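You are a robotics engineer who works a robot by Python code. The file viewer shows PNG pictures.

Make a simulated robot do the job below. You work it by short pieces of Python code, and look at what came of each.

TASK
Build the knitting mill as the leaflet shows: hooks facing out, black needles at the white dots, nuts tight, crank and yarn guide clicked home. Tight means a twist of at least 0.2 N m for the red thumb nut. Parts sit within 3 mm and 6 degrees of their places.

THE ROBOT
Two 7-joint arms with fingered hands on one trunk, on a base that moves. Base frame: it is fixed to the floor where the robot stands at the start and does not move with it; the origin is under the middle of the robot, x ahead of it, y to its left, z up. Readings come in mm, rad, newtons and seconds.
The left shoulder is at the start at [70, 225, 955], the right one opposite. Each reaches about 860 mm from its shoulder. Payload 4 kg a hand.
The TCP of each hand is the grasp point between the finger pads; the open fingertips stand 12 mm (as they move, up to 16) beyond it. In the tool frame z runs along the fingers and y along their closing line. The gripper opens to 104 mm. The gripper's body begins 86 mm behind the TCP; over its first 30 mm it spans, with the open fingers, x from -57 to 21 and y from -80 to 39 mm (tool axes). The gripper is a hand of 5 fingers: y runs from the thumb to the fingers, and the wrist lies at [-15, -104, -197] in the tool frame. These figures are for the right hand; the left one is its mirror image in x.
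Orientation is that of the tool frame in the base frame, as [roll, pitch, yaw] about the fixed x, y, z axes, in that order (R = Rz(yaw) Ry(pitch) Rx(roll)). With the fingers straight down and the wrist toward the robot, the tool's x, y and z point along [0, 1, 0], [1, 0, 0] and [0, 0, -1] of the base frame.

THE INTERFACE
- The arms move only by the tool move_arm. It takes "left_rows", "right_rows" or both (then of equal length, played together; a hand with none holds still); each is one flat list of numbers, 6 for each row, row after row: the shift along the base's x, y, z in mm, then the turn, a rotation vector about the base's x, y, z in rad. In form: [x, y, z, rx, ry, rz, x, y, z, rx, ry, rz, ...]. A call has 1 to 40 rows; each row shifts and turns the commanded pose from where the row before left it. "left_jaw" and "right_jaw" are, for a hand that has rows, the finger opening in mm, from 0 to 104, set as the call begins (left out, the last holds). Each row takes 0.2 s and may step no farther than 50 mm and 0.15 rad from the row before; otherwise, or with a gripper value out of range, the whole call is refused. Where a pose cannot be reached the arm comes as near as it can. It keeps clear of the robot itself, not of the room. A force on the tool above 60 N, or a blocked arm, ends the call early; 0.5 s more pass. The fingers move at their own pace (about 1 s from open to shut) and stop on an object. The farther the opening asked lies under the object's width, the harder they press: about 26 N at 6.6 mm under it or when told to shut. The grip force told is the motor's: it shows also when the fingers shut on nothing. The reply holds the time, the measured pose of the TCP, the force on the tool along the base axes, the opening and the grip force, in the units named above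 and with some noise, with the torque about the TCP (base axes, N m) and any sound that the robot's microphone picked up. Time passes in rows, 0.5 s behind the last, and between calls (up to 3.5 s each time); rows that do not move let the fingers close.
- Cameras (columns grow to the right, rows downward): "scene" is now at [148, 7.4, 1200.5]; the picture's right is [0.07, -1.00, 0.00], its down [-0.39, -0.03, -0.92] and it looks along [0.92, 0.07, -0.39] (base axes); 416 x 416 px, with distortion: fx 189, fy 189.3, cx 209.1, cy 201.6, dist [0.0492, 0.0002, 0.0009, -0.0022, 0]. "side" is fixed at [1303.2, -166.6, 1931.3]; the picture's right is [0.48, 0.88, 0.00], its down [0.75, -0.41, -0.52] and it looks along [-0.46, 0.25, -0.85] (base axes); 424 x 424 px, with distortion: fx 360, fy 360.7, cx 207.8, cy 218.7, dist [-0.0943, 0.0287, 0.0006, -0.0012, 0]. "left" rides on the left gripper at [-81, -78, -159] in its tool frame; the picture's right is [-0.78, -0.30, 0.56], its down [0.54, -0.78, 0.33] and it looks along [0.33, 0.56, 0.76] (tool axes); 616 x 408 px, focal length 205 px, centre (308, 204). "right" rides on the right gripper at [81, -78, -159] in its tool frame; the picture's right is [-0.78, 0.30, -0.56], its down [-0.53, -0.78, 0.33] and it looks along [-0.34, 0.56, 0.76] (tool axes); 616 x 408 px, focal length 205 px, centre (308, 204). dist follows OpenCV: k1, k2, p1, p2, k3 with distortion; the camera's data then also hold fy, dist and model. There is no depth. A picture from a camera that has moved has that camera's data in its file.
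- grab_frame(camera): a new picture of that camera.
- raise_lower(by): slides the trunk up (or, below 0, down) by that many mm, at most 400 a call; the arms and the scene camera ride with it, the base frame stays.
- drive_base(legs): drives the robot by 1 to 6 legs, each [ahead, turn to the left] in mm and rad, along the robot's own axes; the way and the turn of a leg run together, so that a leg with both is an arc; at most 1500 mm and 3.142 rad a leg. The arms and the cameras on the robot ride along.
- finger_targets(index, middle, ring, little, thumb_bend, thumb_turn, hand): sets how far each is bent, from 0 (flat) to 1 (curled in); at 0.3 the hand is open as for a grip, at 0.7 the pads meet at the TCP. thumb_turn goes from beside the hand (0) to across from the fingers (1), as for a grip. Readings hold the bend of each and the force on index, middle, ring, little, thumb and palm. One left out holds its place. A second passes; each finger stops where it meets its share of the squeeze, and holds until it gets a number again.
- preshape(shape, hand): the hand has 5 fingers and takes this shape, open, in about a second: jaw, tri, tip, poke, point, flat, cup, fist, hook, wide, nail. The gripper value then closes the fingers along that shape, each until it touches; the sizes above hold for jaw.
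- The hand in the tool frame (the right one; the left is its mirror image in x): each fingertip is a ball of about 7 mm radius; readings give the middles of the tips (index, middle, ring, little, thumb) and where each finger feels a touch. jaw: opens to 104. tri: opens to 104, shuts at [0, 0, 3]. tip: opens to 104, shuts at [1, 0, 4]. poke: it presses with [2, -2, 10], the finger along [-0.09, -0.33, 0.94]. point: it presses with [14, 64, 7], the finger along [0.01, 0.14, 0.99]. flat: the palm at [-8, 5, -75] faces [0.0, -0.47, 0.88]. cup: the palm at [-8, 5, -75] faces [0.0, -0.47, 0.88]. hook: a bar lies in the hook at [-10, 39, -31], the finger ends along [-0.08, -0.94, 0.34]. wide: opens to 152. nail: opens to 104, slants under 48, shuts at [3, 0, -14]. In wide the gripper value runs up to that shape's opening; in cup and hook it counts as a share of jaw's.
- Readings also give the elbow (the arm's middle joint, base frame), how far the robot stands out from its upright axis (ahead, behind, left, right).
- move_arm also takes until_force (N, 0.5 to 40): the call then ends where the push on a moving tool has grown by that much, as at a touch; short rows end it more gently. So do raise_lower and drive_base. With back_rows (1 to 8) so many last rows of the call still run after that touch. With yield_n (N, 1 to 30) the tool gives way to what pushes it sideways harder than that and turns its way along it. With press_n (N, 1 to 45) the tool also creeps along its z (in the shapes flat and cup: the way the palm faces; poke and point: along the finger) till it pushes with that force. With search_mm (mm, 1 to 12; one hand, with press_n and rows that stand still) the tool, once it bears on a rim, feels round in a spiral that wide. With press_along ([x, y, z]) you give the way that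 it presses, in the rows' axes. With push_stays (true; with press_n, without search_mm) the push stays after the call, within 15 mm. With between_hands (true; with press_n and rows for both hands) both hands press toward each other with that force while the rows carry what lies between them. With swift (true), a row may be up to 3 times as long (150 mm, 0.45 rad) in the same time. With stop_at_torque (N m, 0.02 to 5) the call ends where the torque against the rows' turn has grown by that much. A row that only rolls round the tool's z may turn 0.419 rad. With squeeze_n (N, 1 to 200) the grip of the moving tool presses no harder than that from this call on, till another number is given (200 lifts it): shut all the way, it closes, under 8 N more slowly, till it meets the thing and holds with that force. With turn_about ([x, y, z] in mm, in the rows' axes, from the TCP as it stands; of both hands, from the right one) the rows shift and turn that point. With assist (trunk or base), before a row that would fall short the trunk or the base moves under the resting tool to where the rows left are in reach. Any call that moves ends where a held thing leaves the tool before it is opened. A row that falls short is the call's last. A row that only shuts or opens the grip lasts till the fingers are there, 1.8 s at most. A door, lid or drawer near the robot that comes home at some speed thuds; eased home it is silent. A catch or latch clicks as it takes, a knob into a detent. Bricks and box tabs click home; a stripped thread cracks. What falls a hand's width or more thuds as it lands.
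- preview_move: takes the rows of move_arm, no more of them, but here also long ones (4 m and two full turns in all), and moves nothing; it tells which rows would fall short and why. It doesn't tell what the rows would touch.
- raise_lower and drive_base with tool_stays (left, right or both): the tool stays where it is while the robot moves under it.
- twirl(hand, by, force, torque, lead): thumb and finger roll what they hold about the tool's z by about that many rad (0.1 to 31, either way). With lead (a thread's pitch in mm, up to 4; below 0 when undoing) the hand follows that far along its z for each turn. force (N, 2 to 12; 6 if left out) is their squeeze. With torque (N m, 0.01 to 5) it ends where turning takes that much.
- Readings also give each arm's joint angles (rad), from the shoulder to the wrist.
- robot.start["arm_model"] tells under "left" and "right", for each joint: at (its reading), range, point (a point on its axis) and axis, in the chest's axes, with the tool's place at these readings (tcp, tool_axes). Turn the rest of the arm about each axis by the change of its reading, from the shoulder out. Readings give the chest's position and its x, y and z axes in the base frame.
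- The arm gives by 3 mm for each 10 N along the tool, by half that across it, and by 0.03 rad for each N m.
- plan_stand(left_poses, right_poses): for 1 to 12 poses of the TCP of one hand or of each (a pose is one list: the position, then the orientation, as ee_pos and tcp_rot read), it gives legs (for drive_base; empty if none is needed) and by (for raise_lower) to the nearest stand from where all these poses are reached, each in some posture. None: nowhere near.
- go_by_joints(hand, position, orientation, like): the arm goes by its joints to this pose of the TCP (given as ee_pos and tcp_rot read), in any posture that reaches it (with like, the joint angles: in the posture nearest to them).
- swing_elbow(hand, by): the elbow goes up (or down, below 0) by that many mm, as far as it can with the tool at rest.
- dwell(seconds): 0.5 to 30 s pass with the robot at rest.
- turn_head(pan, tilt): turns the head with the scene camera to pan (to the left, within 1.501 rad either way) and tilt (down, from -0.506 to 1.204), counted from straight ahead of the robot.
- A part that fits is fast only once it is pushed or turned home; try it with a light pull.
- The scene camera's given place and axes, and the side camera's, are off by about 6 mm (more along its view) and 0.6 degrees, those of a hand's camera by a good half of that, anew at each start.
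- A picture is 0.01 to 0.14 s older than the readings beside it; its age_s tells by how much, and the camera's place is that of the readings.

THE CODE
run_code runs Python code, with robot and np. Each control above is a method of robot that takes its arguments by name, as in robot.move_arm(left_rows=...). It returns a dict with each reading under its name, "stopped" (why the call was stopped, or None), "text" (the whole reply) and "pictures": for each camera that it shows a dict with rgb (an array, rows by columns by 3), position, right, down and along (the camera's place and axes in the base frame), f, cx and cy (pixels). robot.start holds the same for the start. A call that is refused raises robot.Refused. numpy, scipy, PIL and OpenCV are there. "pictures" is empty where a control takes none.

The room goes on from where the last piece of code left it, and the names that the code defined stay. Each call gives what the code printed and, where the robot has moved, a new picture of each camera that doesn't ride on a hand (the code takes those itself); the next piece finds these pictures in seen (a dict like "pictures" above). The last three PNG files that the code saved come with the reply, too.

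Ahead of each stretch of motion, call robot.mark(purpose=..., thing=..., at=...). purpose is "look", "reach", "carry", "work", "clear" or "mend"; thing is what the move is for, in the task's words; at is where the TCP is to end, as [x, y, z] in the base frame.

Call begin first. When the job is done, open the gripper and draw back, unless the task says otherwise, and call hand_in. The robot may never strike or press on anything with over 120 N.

Request:
begin()

```text
The code runs in /workdir/runs/start0.
time_s: 0.0
left_ee_pos: [533.4, 297.1, 1052.1]
left_tcp_rot: [-3.141, 0.001, 1.573]
left_ft_force: [-0.5, -0.1, 0.2]
left_wrist_torque: [-0.01, -0.04, 0.01]
left_finger_gap: 104.0
left_grip_force: 0.0
left_shape: jaw
left_bend: [0.3, 0.3, 0.3, 0.3, 0.3, 0.97]
left_finger forces: [0.0, 0.0, 0.1, 0.0, 0.0, 0.1]
left_fingertips: [[-6.2, 58.2, 3.5], [10.4, 58.8, 4.6], [27.8, 59.2, -0.1], [42.7, 56.9, -18.6], [0.9, -59.4, 1.7]]
left_joint angles: [1.698, 0.799, -0.73, 1.611, 1.201, -2.011, 0.578]
left_elbow: [305.0, 452.4, 1000.2]
right_ee_pos: [436.6, -229.1, 1069.4]
right_tcp_rot: [3.141, -0.001, 1.571]
right_ft_force: [-0.4, -0.4, 0.4]
right_wrist_torque: [-0.03, 0.0, -0.02]
right_finger_gap: 103.6
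right_grip_force: 0.0
right_shape: jaw
right_bend: [0.3, 0.3, 0.3, 0.3, 0.3, 0.97]
right_finger forces: [0.0, 0.0, 0.1, 0.0, 0.1, 0.0]
right_fingertips: [[6.0, 58.4, 3.1], [-11.3, 58.5, 4.3], [-27.7, 59.3, 0.2], [-43.0, 57.4, -19.5], [0.2, -59.2, 1.4]]
right_joint angles: [1.988, 0.866, -0.981, 1.892, 1.557, -2.011, 0.981]
right_elbow: [271.2, -464.8, 1054.8]
trunk travel left (down, up): [-450.0, 490.0]
robot x, y, heading: [0.8, 2.3, 0.0]
stands out: [609.0, 270.0, 533.0, 544.0]
chest position: [1.1, -0.1, 955.0]
chest axes: [[1.0, 0.0, -0.0002], [0.0, 1.0, 0.0], [0.0002, 0.0, 1.0]]
head pan, tilt: [0.075, 0.401]
at 0 s; pictures: scene, side
```

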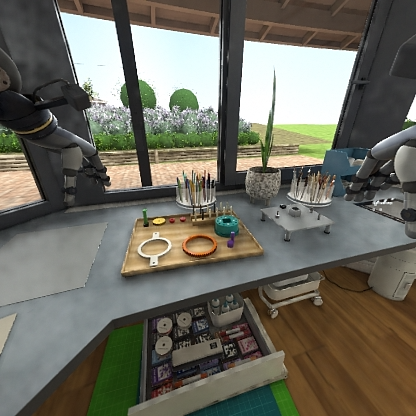

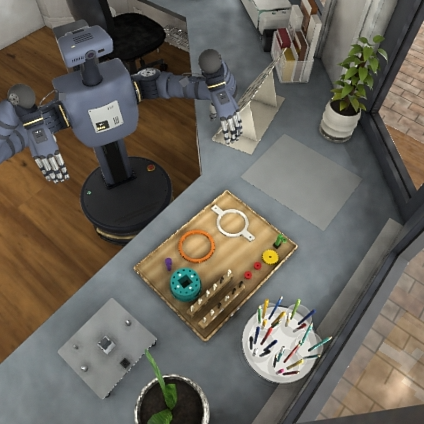

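```python
from PIL import Image
import cv2, os
print(os.getcwd())
print(robot.start.keys())
def save(p,name,scale=1,crop=None):
    im=Image.fromarray(p['rgb'] if isinstance(p,dict) else p)
    if crop: im=im.crop(crop)
    if scale!=1: im=im.resize((int(im.width*scale),int(im.height*scale)),Image.BICUBIC)
    im.save(name)
P=robot.start['pictures']
for k,p in P.items():
    print(k,{a:b for a,b in p.items() if a!='rgb'})
save(P['side'],'side.png',3)
save(P['scene'],'scene.png',3)
print(robot.start['arm_model'])
```

```text
/workdir/runs/start0
dict_keys(['stopped', 'text', 'time_s', 'left_ee_pos', 'left_tcp_rot', 'left_ft_force', 'left_wrist_torque', 'left_finger_gap', 'left_grip_force', 'left_shape', 'left_bend', 'left_finger forces', 'left_fingertips', 'left_joint angles', 'left_elbow', 'right_ee_pos', 'right_tcp_rot', 'right_ft_force', 'right_wrist_torque', 'right_finger_gap', 'right_grip_force', 'right_shape', 'right_bend', 'right_finger forces', 'right_fingertips', 'right_joint angles', 'right_elbow', 'trunk travel left (down, up)', 'robot x, y, heading', 'stands out', 'chest position', 'chest axes', 'head pan, tilt', 'pictures', 'arm_model'])
scene {'position': array([ 148. ,    7.4, 1200.5]), 'right': array([ 0.0749, -0.9972,  0.    ]), 'down': array([-0.3899, -0.0293, -0.9204]), 'along': array([ 0.9178,  0.069 , -0.391 ]), 'f': 189.0, 'cx': 209.1, 'cy': 201.6, 'fy': 189.3, 'dist': array([ 0.0492,  0.0002,  0.0009, -0.0022,  0.    ]), 'model': 'radial', 'age_s': 0.055}
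right {'position': array([ 357.5, -147.3, 1228.4]), 'right': array([ 0.2961, -0.7763,  0.5565]), 'down': array([-0.7777, -0.5342, -0.3315]), 'along': array([ 0.5547, -0.3345, -0.7619]), 'f': 205.4, 'cx': 308.0, 'cy': 204.0, 'age_s': 0.027}
left {'position': array([ 454.1,  217. , 1211. ]), 'right': array([-0.2957, -0.7773, -0.5553]), 'down': array([-0.7776,  0.5336, -0.3327]), 'along': array([ 0.5549,  0.3334, -0.7622]), 'f': 205.4, 'cx': 308.0, 'cy': 204.0, 'age_s': 0.038}
side {'position': array([1303.2, -166.6, 1931.3]), 'right': array([0.4784, 0.8781, 0.    ]), 'down': array([ 0.7479, -0.4075, -0.524 ]), 'along': array([-0.4601,  0.2507, -0.8517]), 'f': 360.0, 'cx': 207.8, 'cy': 218.7, 'fy': 360.7, 'dist': array([-0.0943,  0.0287,  0.0006, -0.0012,  0.    ]), 'model': 'radial', 'age_s': 0.115}
{'left': {'at': [1.69873, 0.79884, -0.73007, 1.61181, 1.20009, -2.0101, 0.57858], 'range': [[-1.15192, 2.96706], [-0.40143, 2.56563], [-2.56563, 2.56563], [0.03491, 2.51327], [-2.86234, 2.86234], [-2.00713, 2.00713], [-3.00197, 3.00197]], 'point': [[69.8, 155.0, 0.1], [69.8, 225.0, 0.1], [138.3, 295.9, 8.9], [305.7, 452.1, 45.5], [354.6, 417.1, 126.9], [428.4, 312.9, 294.6], [461.5, 312.9, 250.7]], 'axis': [[0.0, -1.0, 0.0], [-0.1277, 0.0, 0.9918], [-0.6918, -0.7166, -0.0891], [0.6147, -0.5198, -0.5932], [-0.3501, 0.4942, -0.7958], [-0.4361, -0.8378, -0.3284], [-0.6014, -0.0001, 0.7989]], 'slides': [False, False, False, False, False, False, False], 'tcp': [532.7, 297.9, 97.3], 'tool_axes': [[-0.0009, 1.0, -0.0005], [1.0, 0.0009, -0.0005], [-0.0005, -0.0005, -1.0]]}, 'right': {'at': [1.98793, 0.86499, -0.98, 1.89124, 1.55614, -2.0101, 0.98018], 'range': [[-1.15192, 2.96706], [-0.40143, 2.56563], [-2.56563, 2.56563], [0.03491, 2.51327], [-2.86234, 2.86234], [-2.00713, 2.00713], [-3.00197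, 3.00197]], 'point': [[69.8, -155.0, 0.1], [69.8, -225.0, 0.1], [128.6, -300.4, 26.1], [272.6, -465.4, 102.1], [300.7, -402.0, 175.8], [331.7, -243.6, 311.5], [364.8, -243.6, 267.6]], 'axis': [[0.0, -1.0, 0.0], [0.4054, 0.0, -0.9142], [0.593, -0.7611, 0.2629], [-0.7242, -0.3613, 0.5874], [0.1474, 0.751, 0.6437], [0.663, -0.5579, 0.4992], [0.6016, 0.0003, -0.7988]], 'slides': [False, False, False, False, False, False, False], 'tcp': [436.2, -228.5, 114.2], 'tool_axes': [[0.0009, 1.0, 0.001], [1.0, -0.0009, -0.0002], [-0.0002, 0.001, -1.0]]}}
at 0 s; pictures: side.png, scene.png
```

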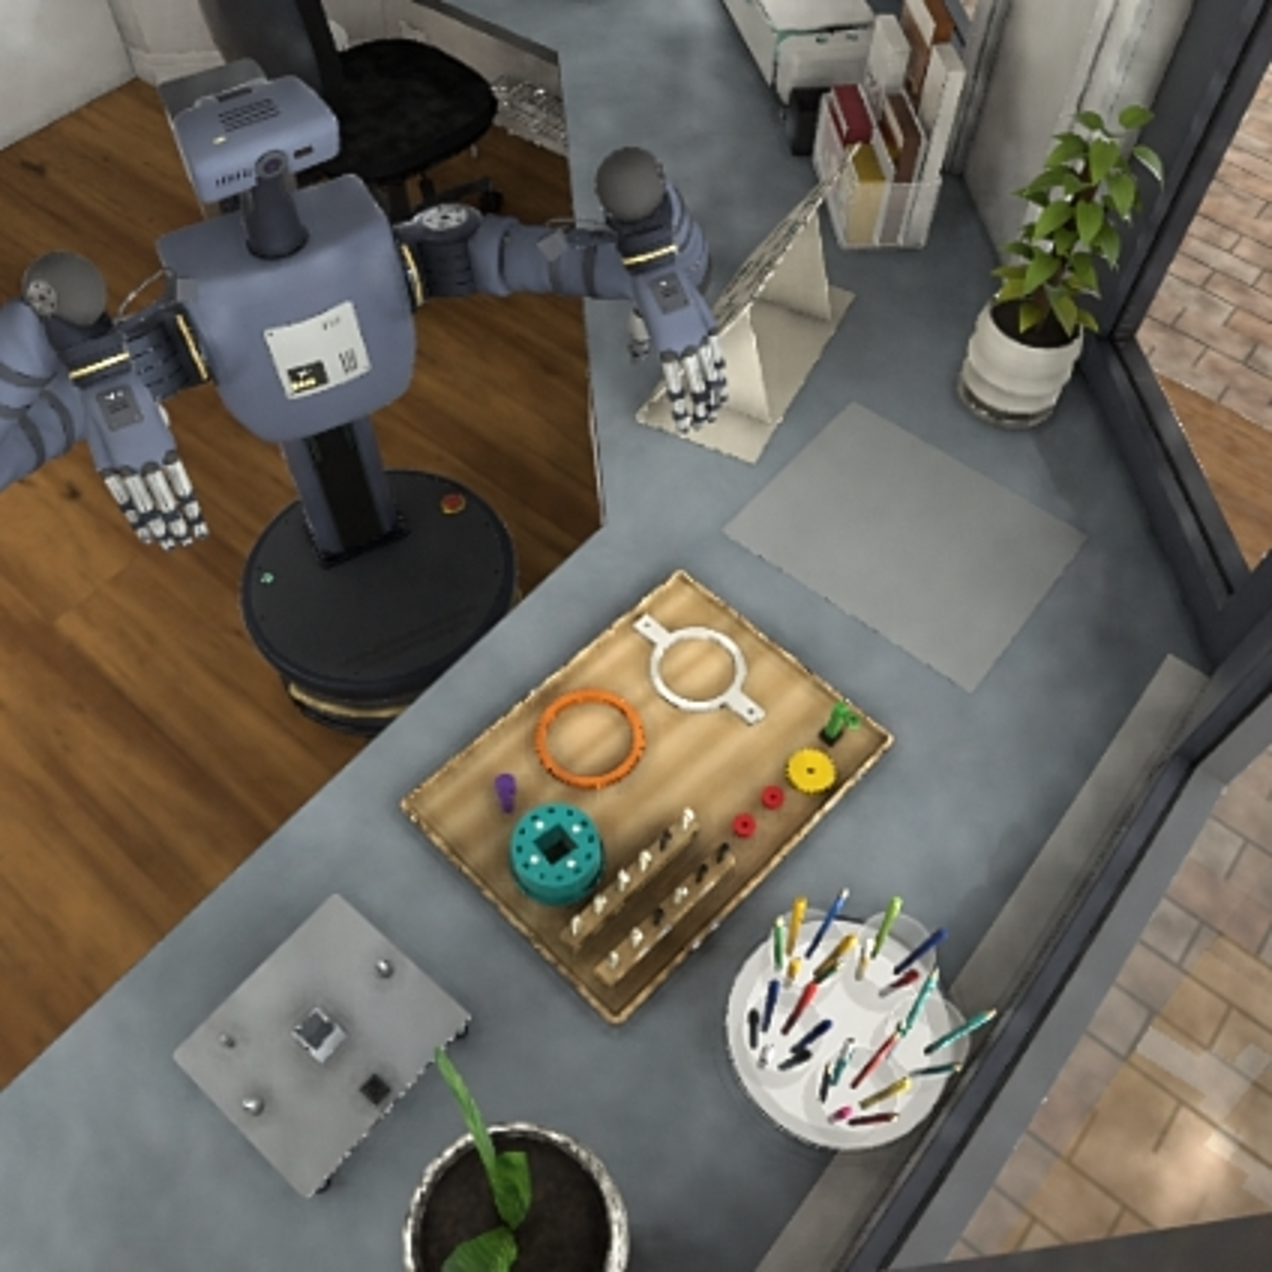

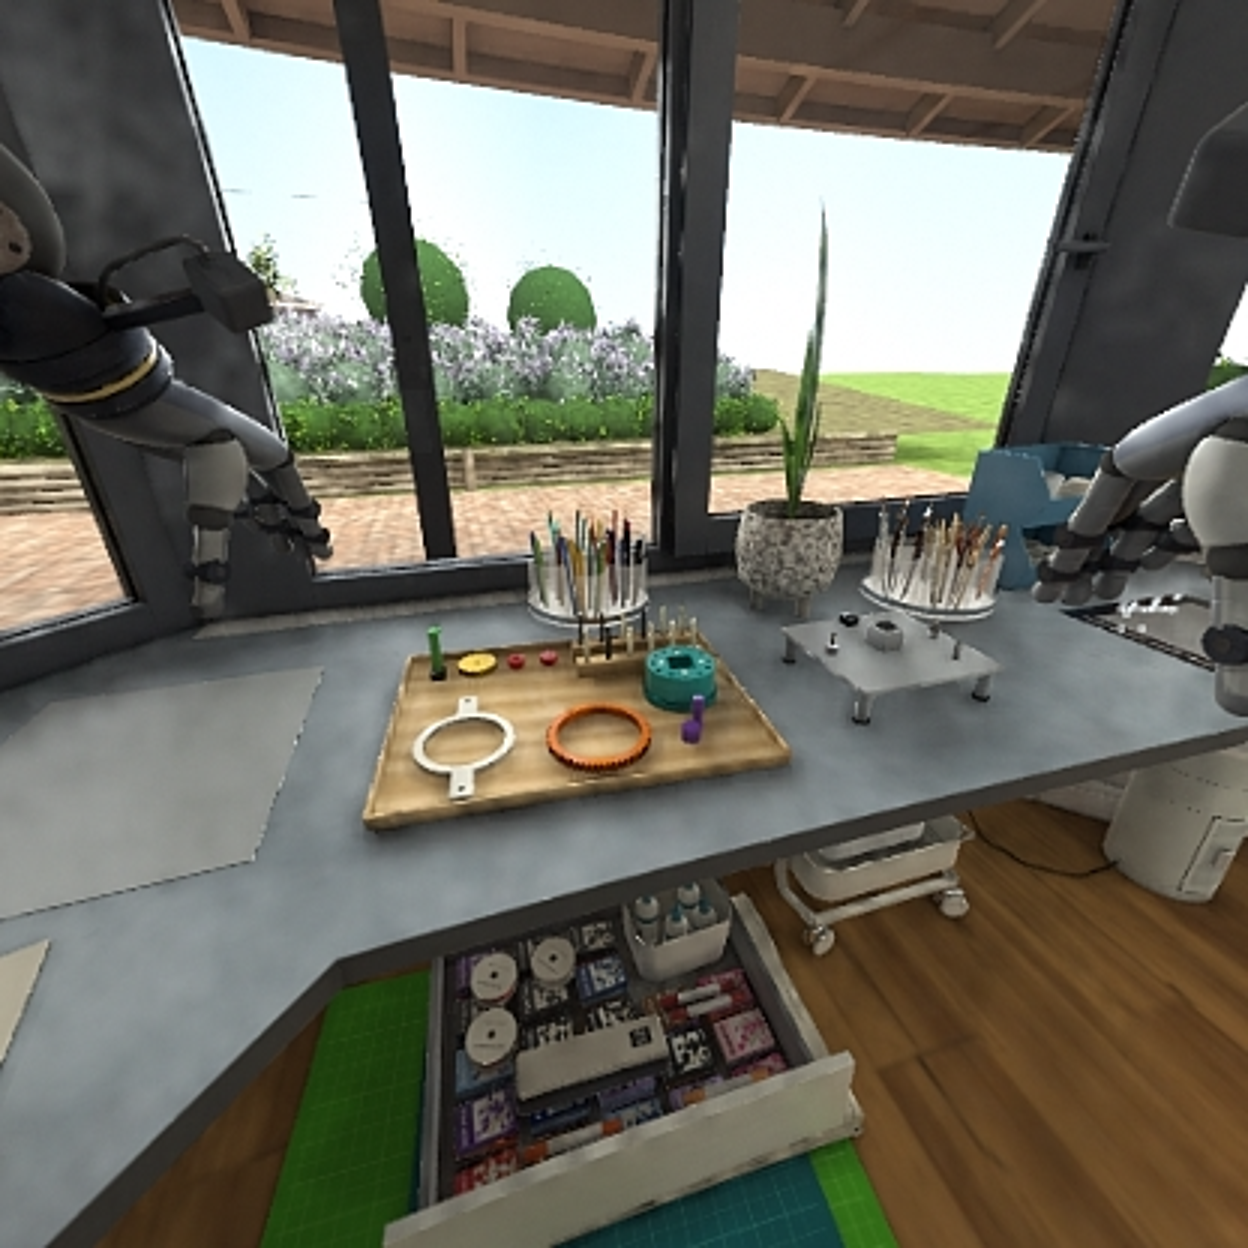

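```python
def grab(c):
    r=robot.grab_frame(camera=c)
    return r['pictures'][c]
L=grab('left');R=grab('right')
save(L,'l.png',2);save(R,'r.png',2)
save(P['side'],'side_c.png',6,(40,180,310,410))
```

```text
at 0 s; pictures: l.png, r.png, side_c.png
```

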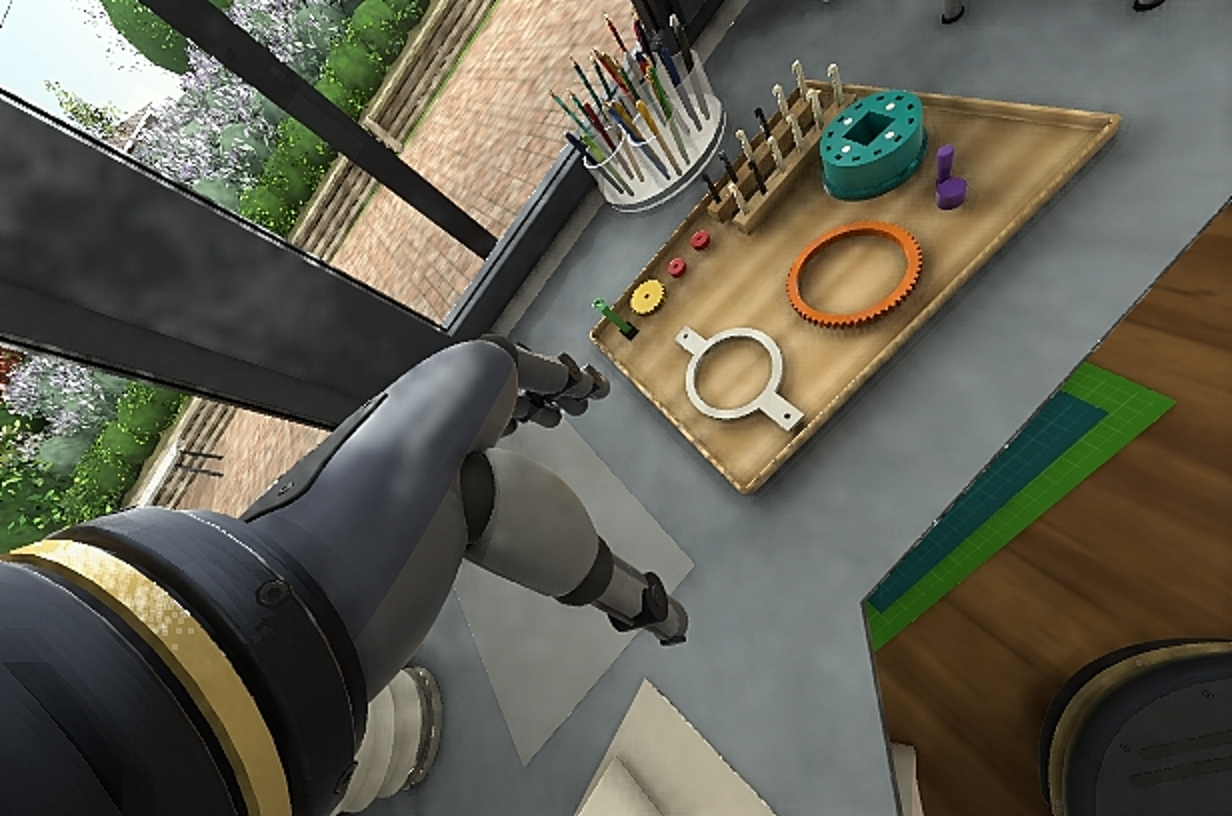

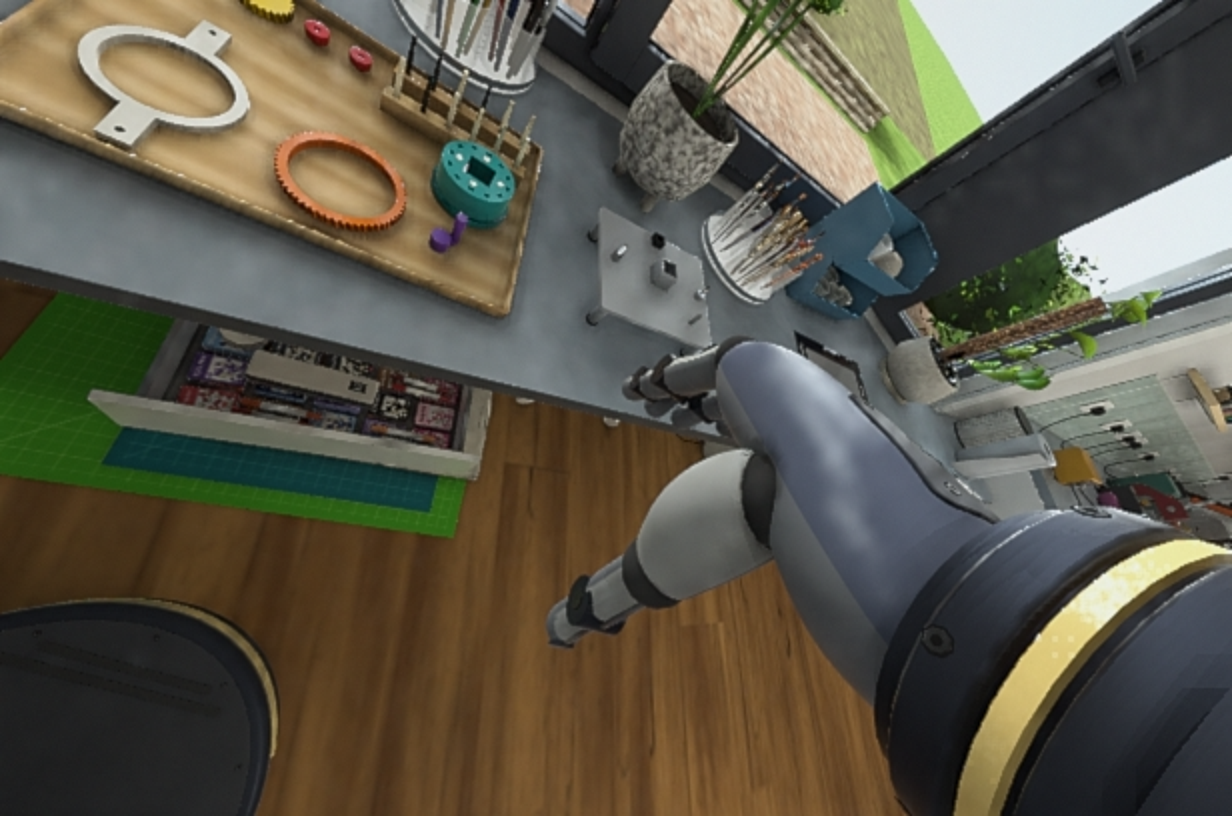

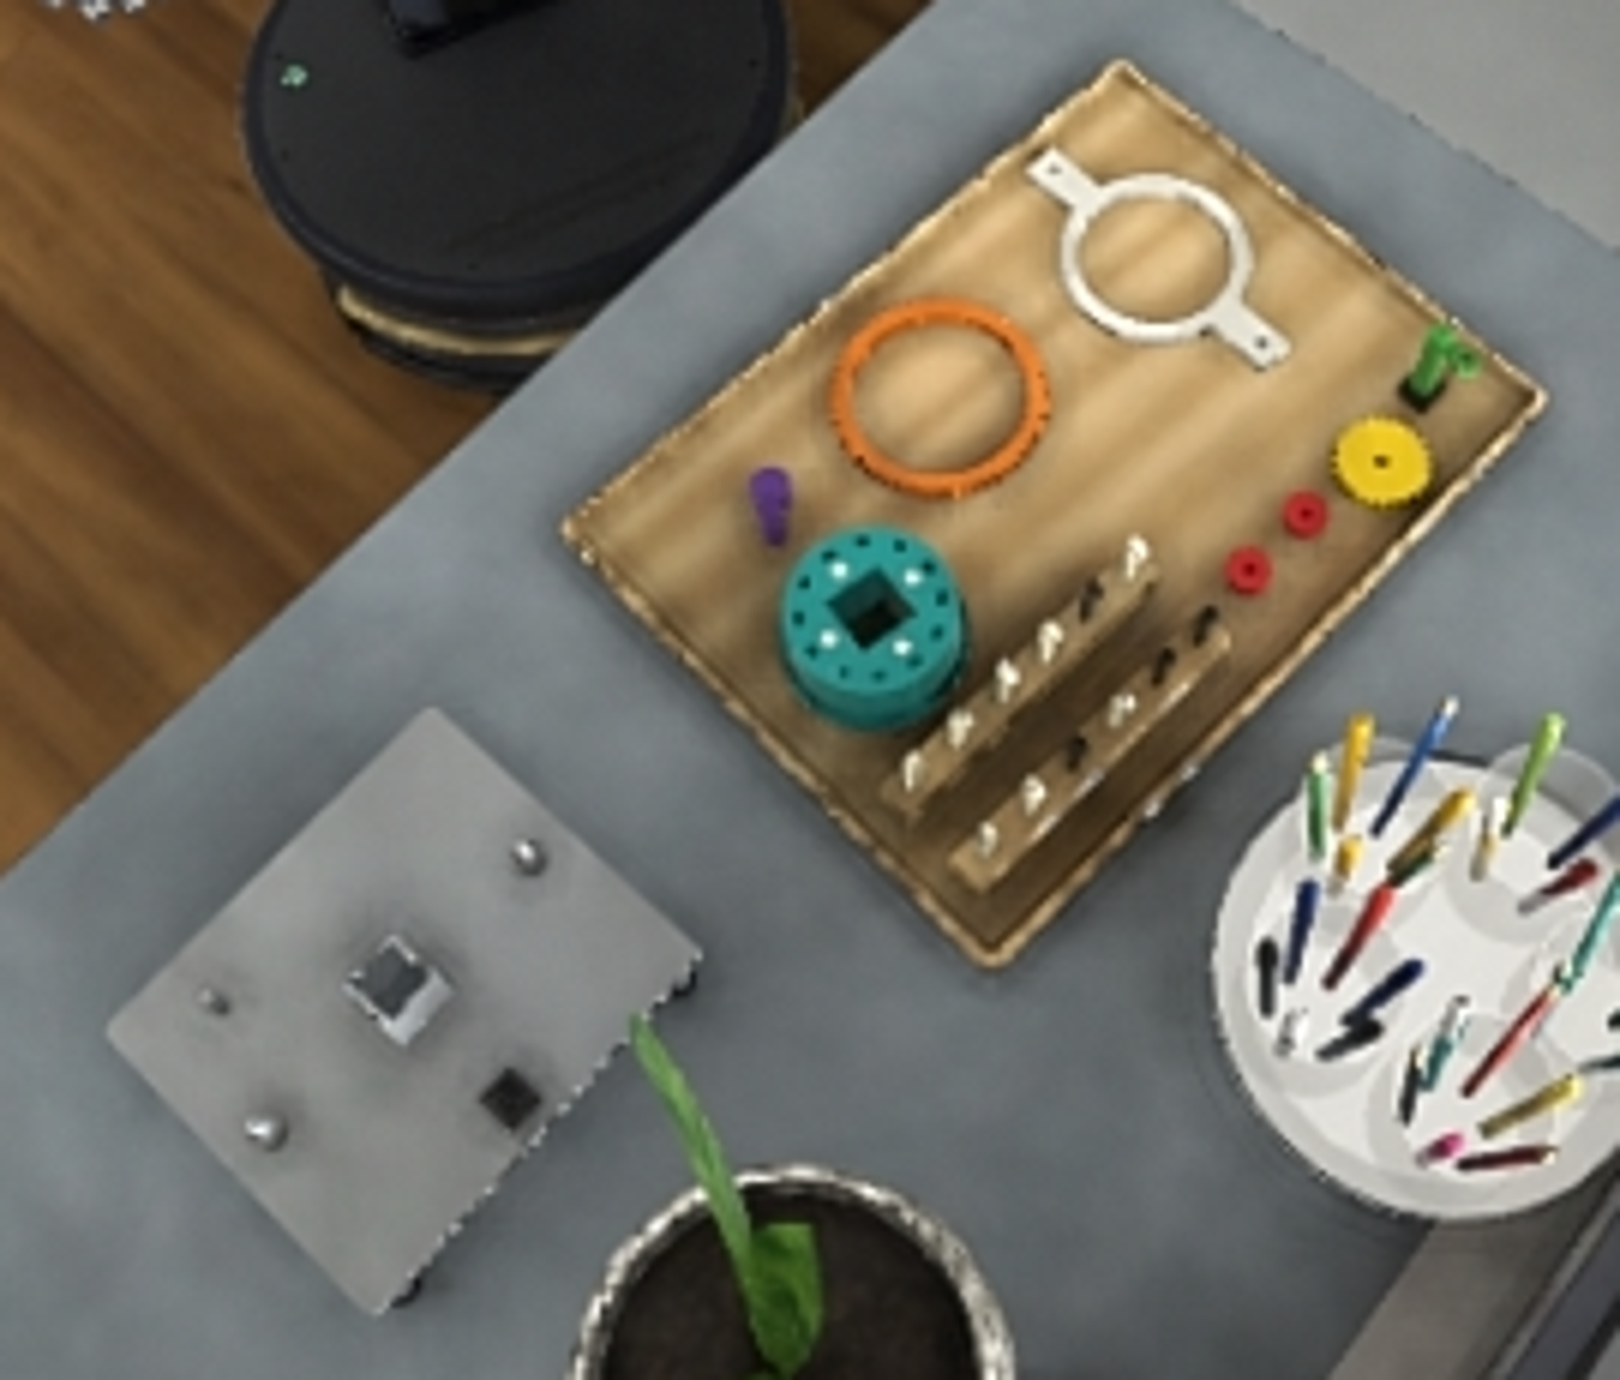

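```python
from scipy.spatial.transform import Rotation as Rot
np.set_printoptions(precision=2,suppress=True,linewidth=160)
def KD(p):
    K=np.array([[p['f'],0,p['cx']],[0,p.get('fy',p['f']),p['cy']],[0,0,1.]])
    D=np.array(p.get('dist',np.zeros(5)),float)
    return K,D
def CR(p):
    M=np.array([p['right'],p['down'],p['along']],float)
    U,S,Vt=np.linalg.svd(M)
    return U@Vt
def ray(p,u,v):
    K,D=KD(p)
    n=cv2.undistortPoints(np.array([[[u,v]]],float),K,D)[0,0]
    d=CR(p).T@np.array([n[0],n[1],1.])
    return np.array(p['position'],float),d/np.linalg.norm(d)
def proj(p,X):
    K,D=KD(p)
    X=np.atleast_2d(np.array(X,float))
    Xc=(X-np.array(p['position']))@CR(p).T
    uv,_=cv2.projectPoints(Xc,np.zeros(3),np.zeros(3),K,D)
    return uv[:,0]
def onz(p,u,v,z):
    o,d=ray(p,u,v); return o+d*(z-o[2])/d[2]
def tri(obs):
    A=np.zeros((3,3));b=np.zeros(3);rs=[]
    for p,u,v in obs:
        o,d=ray(p,u,v);M=np.eye(3)-np.outer(d,d);A+=M;b+=M@o;rs.append((o,M))
    X=np.linalg.solve(A,b)
    return X,[round(float(np.linalg.norm(M@(X-o))),1) for o,M in rs]
S0=P['side'];C0=P['scene'];L0=L;R0=R
def s3(x,y): return (x+.5)/3-.5,(y+.5)/3-.5
def s2(x,y): return (x+.5)/2-.5,(y+.5)/2-.5
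print('tray near-left',tri([(S0,*s3(680,571)),(C0,*s3(366,822)),(L0,*s2(748,492))]))
print('tray near-right',tri([(S0,*s3(403,803)),(C0,*s3(789,753)),(L0,*s2(1119,118)),(R0,*s2(505,315))]))
print('tray far-left',tri([(S0,*s3(893,738)),(C0,*s3(407,657)),(L0,*s2(590,337))]))
print('desk corner',tri([(S0,*s3(604,527)),(C0,*s3(337,960)),(L0,*s2(864,602))]))
print('stand corner',tri([(S0,*s3(755,462)),(C0,*s3(49,941)),(L0,*s2(646,680))]))
print('cyl top',tri([(S0,*s3(556,846)),(C0,*s3(680,661)),(L0,*s2(869,128)),(R0,*s2(480,171))]))
print('post',tri([(S0,*s3(315,1028)),(C0,*s3(885,625)),(R0,*s2(669,268))]))
```

```text
tray near-left (array([588.11, 306.78, 763.19]), [1.1, 3.9, 3.9])
tray near-right (array([ 724.85, -147.34,  765.56]), [0.9, 4.0, 3.4, 6.0])
tray far-left (array([929.29, 413.96, 764.84]), [4.4, 7.0, 2.7])
desk corner (array([458.49, 263.18, 744.7 ]), [4.0, 6.4, 2.9])
stand corner (array([463.04, 506.08, 749.9 ]), [1.2, 3.7, 4.0])
cyl top (array([872.36, -16.51, 804.51]), [2.7, 4.8, 2.1, 4.1])
post (array([ 945.45, -319.09,  838.01]), [2.9, 4.6, 4.2])
at 0 s; pictures: none, as the robot has not moved
```

```python
for xy in [(755,462),(855,295),(635,415)]:
    print(onz(S0,*s3(*xy),750))
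robot.mark(purpose='look',thing='leaflet',at=[533,297,1052])
r=robot.turn_head(pan=1.2,tilt=0.5)
print(r['text'])
C1=grab('scene');save(C1,'c1.png',3)
print({a:b for a,b in C1.items() if a!='rgb'})
```

```text
[464.17 506.67 750.  ]
[232.39 850.38 750.  ]
[299.45 398.48 750.  ]
time_s: 1.8
left_ee_pos: [533.4, 297.1, 1052.1]
left_tcp_rot: [-3.141, 0.001, 1.573]
left_ft_force: [0.1, 0.0, -0.5]
left_wrist_torque: [0.0, 0.01, -0.01]
left_finger_gap: 104.0
left_grip_force: 0.0
left_shape: jaw
left_bend: [0.3, 0.3, 0.3, 0.3, 0.3, 0.97]
left_finger forces: [0.0, 0.0, 0.0, 0.0, 0.0, 0.0]
left_fingertips: [[-6.2, 58.2, 3.5], [10.4, 58.8, 4.6], [27.8, 59.2, -0.1], [42.7, 56.9, -18.6], [0.9, -59.4, 1.7]]
left_joint angles: [1.698, 0.799, -0.73, 1.611, 1.201, -2.011, 0.578]
left_elbow: [305.0, 452.4, 1000.2]
right_ee_pos: [436.6, -229.1, 1069.4]
right_tcp_rot: [3.141, -0.001, 1.569]
right_ft_force: [-0.1, 0.3, 0.1]
right_wrist_torque: [-0.01, 0.01, -0.02]
right_finger_gap: 103.6
right_grip_force: 0.1
right_shape: jaw
right_bend: [0.3, 0.3, 0.3, 0.3, 0.3, 0.97]
right_finger forces: [0.0, 0.1, 0.1, 0.0, 0.0, 0.1]
right_fingertips: [[6.0, 58.4, 3.1], [-11.3, 58.5, 4.3], [-27.7, 59.3, 0.2], [-43.0, 57.4, -19.5], [0.2, -59.2, 1.4]]
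right_joint angles: [1.988, 0.866, -0.981, 1.892, 1.557, -2.011, 0.981]
right_elbow: [271.2, -464.8, 1054.8]
trunk travel left (down, up): [-450.0, 490.0]
robot x, y, heading: [0.8, 2.3, 0.0]
stands out: [609.0, 270.0, 533.0, 544.0]
chest position: [1.0, -0.1, 955.0]
chest axes: [[1.0, 0.0, -0.0002], [0.0, 1.0, 0.0], [0.0002, 0.0, 1.0]]
head pan, tilt: [1.201, 0.497]
{'position': array([  85.1,   89.7, 1191.1]), 'right': array([ 0.93, -0.36, -0.  ]), 'down': array([-0.17, -0.45, -0.88]), 'along': array([ 0.32,  0.82, -0.48]), 'f': 189.0, 'cx': 209.1, 'cy': 201.6, 'fy': 189.3, 'dist': array([ 0.05,  0.  ,  0.  , -0.  ,  0.  ]), 'model': 'radial', 'age_s': 0.032}
at 2 s; pictures: scene, side, c1.png
```

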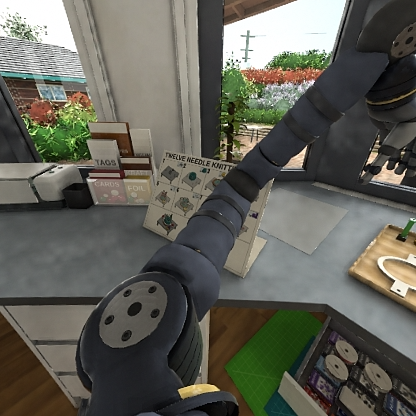

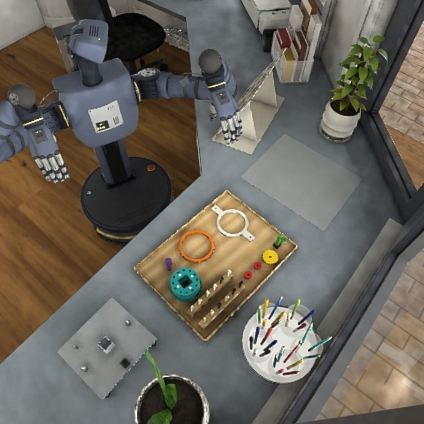

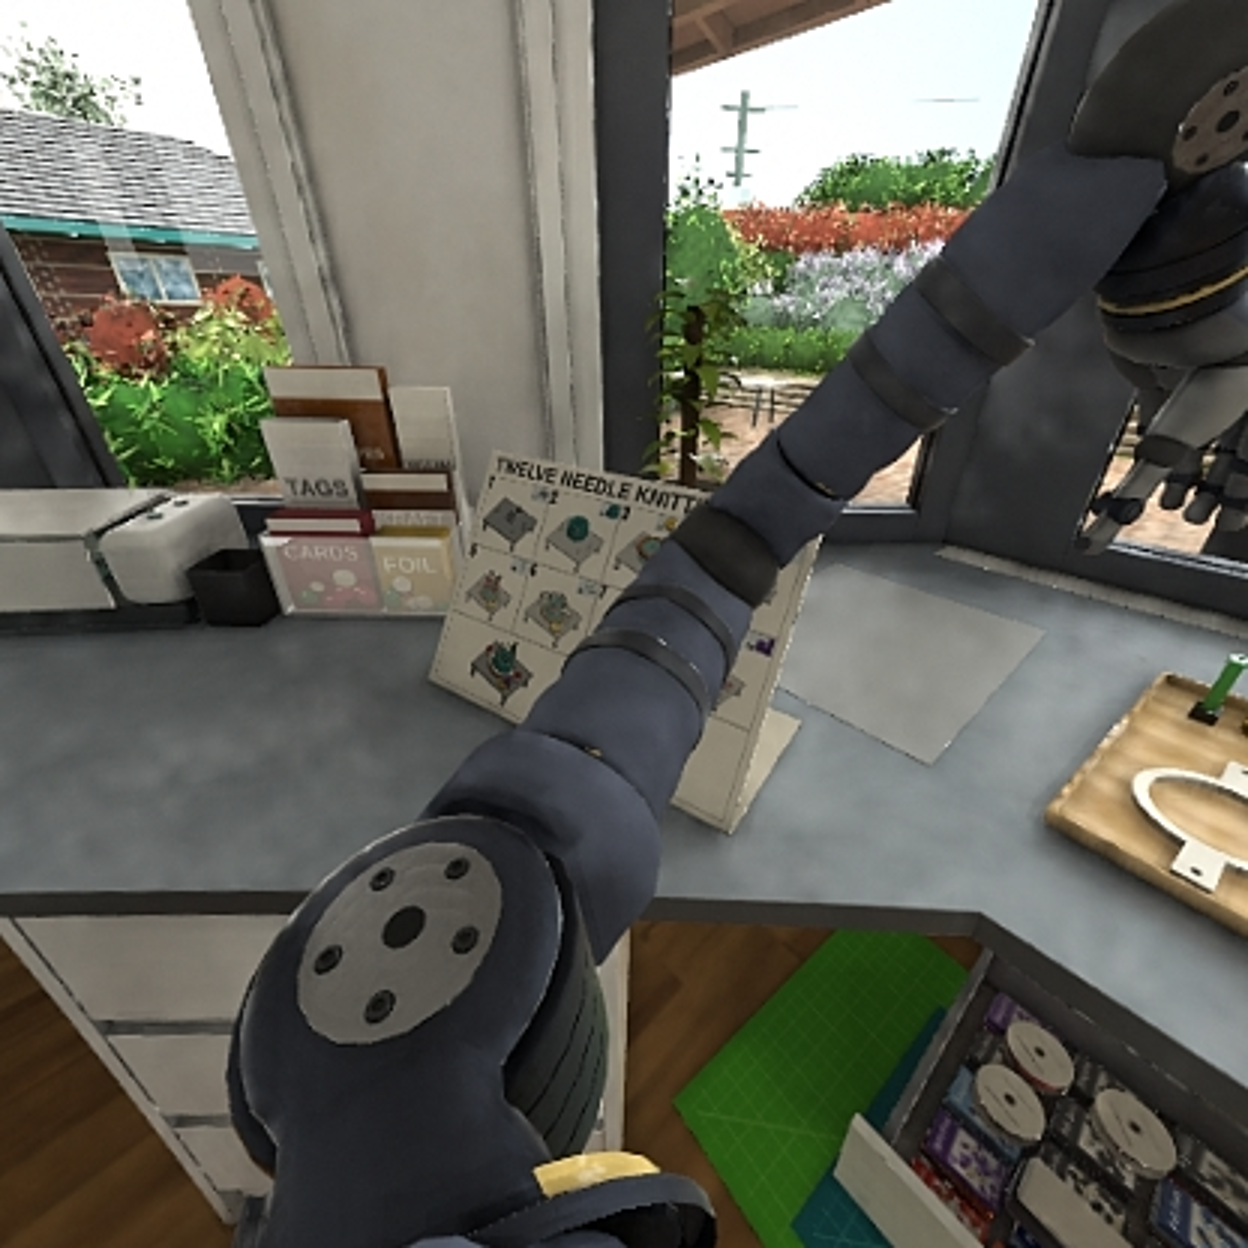

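```python
BL=onz(C1,*s3(429,680),750);BR=onz(C1,*s3(730,835),750)
print(BL,BR,np.linalg.norm(BL-BR))
TL=tri([(C1,*s3(497,450)),(S0,*s3(858,145))]);print(TL)
TL=TL[0]
n=np.cross(BR-BL,TL-BL);n/=np.linalg.norm(n);print(n)
o,d=ray(C1,*s3(822,535));TR=o+d*((BL-o)@n)/(d@n);print(TR,TL+BR-BL)
save(C1,'c1c.png',8,(135,140,285,290))
print(onz(S0,*s3(604,527),748),onz(S0,*s3(560,55),748),onz(S0,*s3(0,1090),748))
# base plate corners
for xy in [(335,895),(470,1017),(310,1195),(175,1055)]:
    print(onz(S0,*s3(*xy),805))
```

```text
[ 63.72 751.89 750.  ] [306.07 396.58 750.  ] 430.0933616002952
(array([ 196.43,  826.48, 1015.56]), [4.7, 4.7])
[-0.72 -0.49  0.5 ]
[ 424.34  477.44 1000.86] [ 438.77  471.17 1015.56]
[464.09 258.29 748.  ] [-666.47  757.54  748.  ] [ 820.46 -661.46  748.  ]
[ 810.46 -256.63  805.  ]
[ 998.95 -181.06  805.  ]
[1081.06 -388.24  805.  ]
[ 893.11 -464.86  805.  ]
at 2 s; pictures: c1c.png
```

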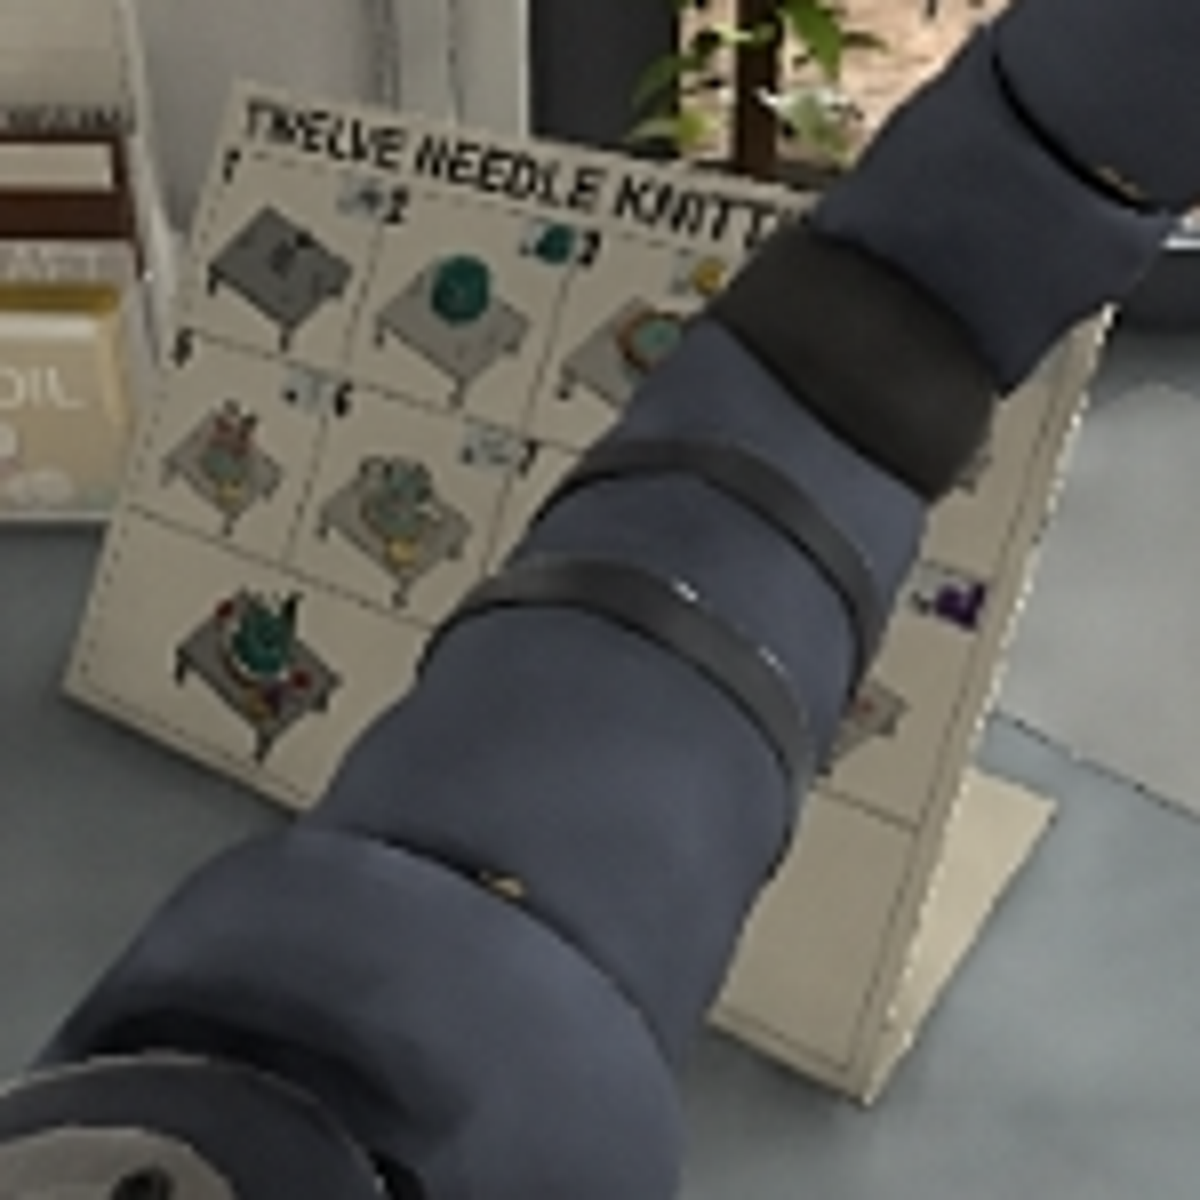

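```python
print('drawer FL',tri([(C0,*s3(385,1225)),(R0,*s2(90,392)),(C1,*s3(853,1113))]))
print('drawer FR',tri([(C0,*s3(850,1053)),(R0,*s2(478,456))]))
print('plant tip',tri([(C0,*s3(823,200)),(S0,*s3(438,1050))]))
print('pot rim c',tri([(C0,*s3(790,510)),(S0,*s3(517,1228)),(R0,*s2(703,104))]))
print('plate corners',tri([(C0,*s3(862,690)),(S0,*s3(335,895)),(R0,*s2(600,305))]),tri([(C0,*s3(781,629)),(S0,*s3(470,1017)),(R0,*s2(600,208))]),tri([(C0,*s3(1003,664)),(S0,*s3(175,1055))]))
AM=robot.start['arm_model']
def fk(side,q):
    m=AM[side];T=np.eye(4);pts=[]
    for i in range(7):
        a=np.array(m['axis'][i],float);a/=np.linalg.norm(a);p=np.array(m['point'][i],float)
        pts.append((T@np.append(p,1))[:3])
        Rm=Rot.from_rotvec(a*(q[i]-m['at'][i])).as_matrix()
        Ti=np.eye(4);Ti[:3,:3]=Rm;Ti[:3,3]=p-Rm@p
        T=T@Ti
    tcp=(T@np.append(m['tcp'],1))[:3]
    Rt=T[:3,:3]@np.array(m['tool_axes']).T
    return tcp,Rt,np.array(pts)
for s in ['left','right']:
    t,Rt,pts=fk(s,AM[s]['at']);print(t,Rt,pts,np.linalg.norm(np.diff(pts,axis=0),axis=1))
print(fk('right',[0,0,0,0.035,0,0,0]))
```

```text
drawer FL (array([502.28, 326.49, 220.49]), [5.1, 4.0, 1.6])
drawer FR (array([ 721.62, -283.3 ,  239.85]), [1.7, 1.7])
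plant tip (array([1168.56, -195.83, 1410.16]), [2.9, 2.9])
pot rim c (array([1212.81, -217.72,  946.36]), [4.5, 0.0, 4.5])
plate corners (array([ 810.55, -251.98,  804.63]), [5.0, 4.7, 4.7]) (array([ 997.56, -178.47,  801.39]), [4.1, 2.7, 4.4]) (array([ 895.68, -462.52,  811.04]), [0.8, 0.8])
[532.7 297.9  97.3] [[-0.  1. -0.]
 [ 1.  0. -0.]
 [-0. -0. -1.]] [[ 69.8 155.    0.1]
 [ 69.8 225.    0.1]
 [138.3 295.9   8.9]
 [305.7 452.1  45.5]
 [354.6 417.1 126.9]
 [428.4 312.9 294.6]
 [461.5 312.9 250.7]] [ 70.    98.98 231.86 101.2  210.78  54.98]
[ 436.2 -228.5  114.2] [[ 0.  1. -0.]
 [ 1. -0.  0.]
 [ 0. -0. -1.]] [[  69.8 -155.     0.1]
 [  69.8 -225.     0.1]
 [ 128.6 -300.4   26.1]
 [ 272.6 -465.4  102.1]
 [ 300.7 -402.   175.8]
 [ 331.7 -243.6  311.5]
 [ 364.8 -243.6  267.6]] [ 70.    99.09 231.81 101.2  210.87  54.98]
(array([  53.18, -209.92, -862.09]), array([[ 0.  ,  0.82, -0.57],
       [ 1.  , -0.  ,  0.  ],
       [ 0.  , -0.57, -0.82]]), array([[  69.8 , -155.  ,    0.1 ],
       [  69.8 , -225.  ,    0.1 ],
       [  69.76, -224.98,  -98.99],
       [  89.79, -224.95, -329.93],
       [  73.24, -224.99, -429.77],
       [  80.67, -224.91, -640.51],
       [  82.61, -224.94, -695.45]]))
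at 2 s; pictures: none, as the robot has not moved
```

```python
from scipy.optimize import least_squares, minimize
def RPY(e): return Rot.from_euler('xyz',e).as_matrix()
def rpy(Rm): return Rot.from_matrix(Rm).as_euler('xyz')
st=robot.start
CAM={}
for s,p in (('left',L0),('right',R0)):
    Rt=RPY(st[s+'_tcp_rot']);t=np.array(st[s+'_ee_pos'])
    CAM[s]=(Rt.T@(p['position']-t),CR(p)@Rt)
    print(CAM[s])
def vcam(s,t,Rt):
    c,M=CAM[s];A=M@Rt.T
    return dict(position=t+Rt@c,right=A[0],down=A[1],along=A[2],f=205.4,cx=308.,cy=204.)
TRc=TL+BR-BL
lf=np.array([BL+a*(BR-BL)+b*(TL-BL) for a in np.linspace(0,1,7) for b in np.linspace(0,1,5)])
handpoly=np.array([(0,555),(150,505),(245,515),(330,430),(400,370),(480,335),(610,365),(610,400),(560,470),(610,550),(690,610),(680,645),(600,620),(470,560),(440,630),(365,705),(340,816),(0,816)],np.float32)/2
q0=np.array(AM['left']['at']);lim=np.array(AM['left']['range'])
def cost(q,dz,verbose=False):
    t,Rt,pts=fk('left',q);ch=np.array([1,0,955+dz]);t=t+ch;pts=pts+ch
    p=vcam('left',t,Rt)
    Xc=(lf-p['position'])@CR(p).T
    if Xc[:,2].min()<20: return 1e3-Xc[:,2].min()
    uv=Xc[:,:2]/Xc[:,2:]*205.4+[308,204]
    pen=np.sum(np.maximum(0,8-uv)**2)+np.sum(np.maximum(0,uv-[608,400])**2)
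    pen+=sum(max(0,cv2.pointPolygonTest(handpoly,(float(a),float(b)),True)+6)**2 for a,b in uv)
    g=uv.reshape(7,5,2)
    ra=np.linalg.norm(np.diff(g,axis=0),axis=2)/71.7;rb=np.linalg.norm(np.diff(g,axis=1),axis=2)/76
    res=np.mean(1/ra**2)+np.mean(1/rb**2)
    tips=[t+Rt@np.array(v) for v in [(0,70,12),(50,70,0),(0,-68,12)]]
    dmin=min((x-BL)@n for x in tips)
    pen+=max(0,70-dmin)**2+max(0,830-min(x[2] for x in tips))**2+max(0,900-pts[3][2])**2+max(0,330-pts[3][1])**2
    if verbose: print('t',t,'rpy',rpy(Rt),'elbow',pts[3],'wrist',pts[5],'cam',p['position'],'res',ra.min(),ra.mean(),rb.min(),rb.mean(),'dmin',dmin,'pen',pen)
    return res+pen*0.01+0.15*np.sum((q-q0)**2)
rng=np.random.default_rng(0)
for dz in (0,200):
    out=[]
    for k in range(12):
        qi=np.clip(q0+rng.normal(0,0.7,7),lim[:,0]+.15,lim[:,1]-.15)
        o=minimize(cost,qi,args=(dz,),bounds=[(a+.15,b-.15) for a,b in lim],method='L-BFGS-B',options=dict(maxiter=150))
        out.append((o.fun,o.x))
    out.sort(key=lambda a:a[0])
    for f,x in out[:3]:
        print(dz,round(f,2),x);cost(x,dz,True)
```

```text
(array([ -80.08,  -79.57, -158.77]), array([[-0.78, -0.3 ,  0.56],
       [ 0.54, -0.78,  0.33],
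       [ 0.33,  0.56,  0.76]]))
(array([  81.98,  -78.99, -158.96]), array([[-0.78,  0.3 , -0.56],
       [-0.53, -0.78,  0.33],
       [-0.34,  0.55,  0.76]]))
0 13.08 [ 0.99  2.31 -0.75  0.92  2.26 -1.73 -0.37]
t [  95.42  716.29 1049.79] rpy [-3.08  0.32  2.11] elbow [ -99.21  477.73 1083.59] wrist [ -23.3   736.15 1238.31] cam [  48.87  659.61 1230.27] res 0.45852598404639694 0.5863208554256033 0.3324156684568991 0.5065145737215968 dmin 70.61716524678381 pen 447.1434735656832
0 17.98 [ 1.72  2.41 -0.11  1.09  2.48 -1.86  1.97]
t [-103.15  543.03 1259.45] rpy [-0.67  0.79 -1.48] elbow [-173.44  447.19  938.94] wrist [-311.42  576.81 1185.19] cam [-273.57  637.36 1262.94] res 0.21945066273323358 0.45368753454195165 0.2939761192599744 0.4715586008534959 dmin 402.023552645109 pen 367.25376617882
0 29.49 [ 0.38  2.4  -2.22  0.4  -2.34 -1.86 -2.85]
t [ -43.74  799.21 1109.88] rpy [-2.56 -0.67  0.51] elbow [ -26.06  459.69 1166.81] wrist [-143.48  718.12 1292.95] cam [-183.7   696.16 1197.88] res 0.3724995151185039 0.41072280627333124 0.41184745191255506 0.4416460140519572 dmin 182.60519238783942 pen 1349.8186693527468
200 7.85 [ 1.55  2.42 -1.63  1.4   2.   -1.45  1.15]
t [ 95.42 679.66 951.59] rpy [-2.14  0.21 -2.47] elbow [-162.67  459.03 1157.61] wrist [ -16.26  732.28 1138.11] cam [  75.39  780.28 1117.2 ] res 0.3156037122862415 0.6213883744808018 0.3209829074263841 0.8745064380767668 dmin 70.66839972036445 pen 1.7400918773027643
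200 7.94 [ 1.29  2.42 -1.76  1.4   2.33 -1.22  0.97]
t [ 86.67 679.76 940.89] rpy [-2.12  0.24 -2.45] elbow [-154.96  458.79 1215.57] wrist [ -33.3   729.21 1123.08] cam [  58.18  779.03 1106.08] res 0.30898240396747806 0.6149871109387116 0.35983685538884985 0.923018015378447 dmin 70.02548960256064 pen 7.681884357759475
200 8.18 [ 1.2   2.4  -1.81  1.37  2.47 -1.16  0.86]
t [ 82.19 681.16 938.49] rpy [-2.1   0.26 -2.46] elbow [-145.04  462.74 1233.72] wrist [ -41.31  731.68 1118.  ] cam [  51.09  780.49 1103.17] res 0.30405584606597386 0.6040839583855625 0.3726487679738239 0.9250321568896129 dmin 69.97994008583375 pen 13.64986115137296
at 2 s; pictures: none, as the robot has not moved
```

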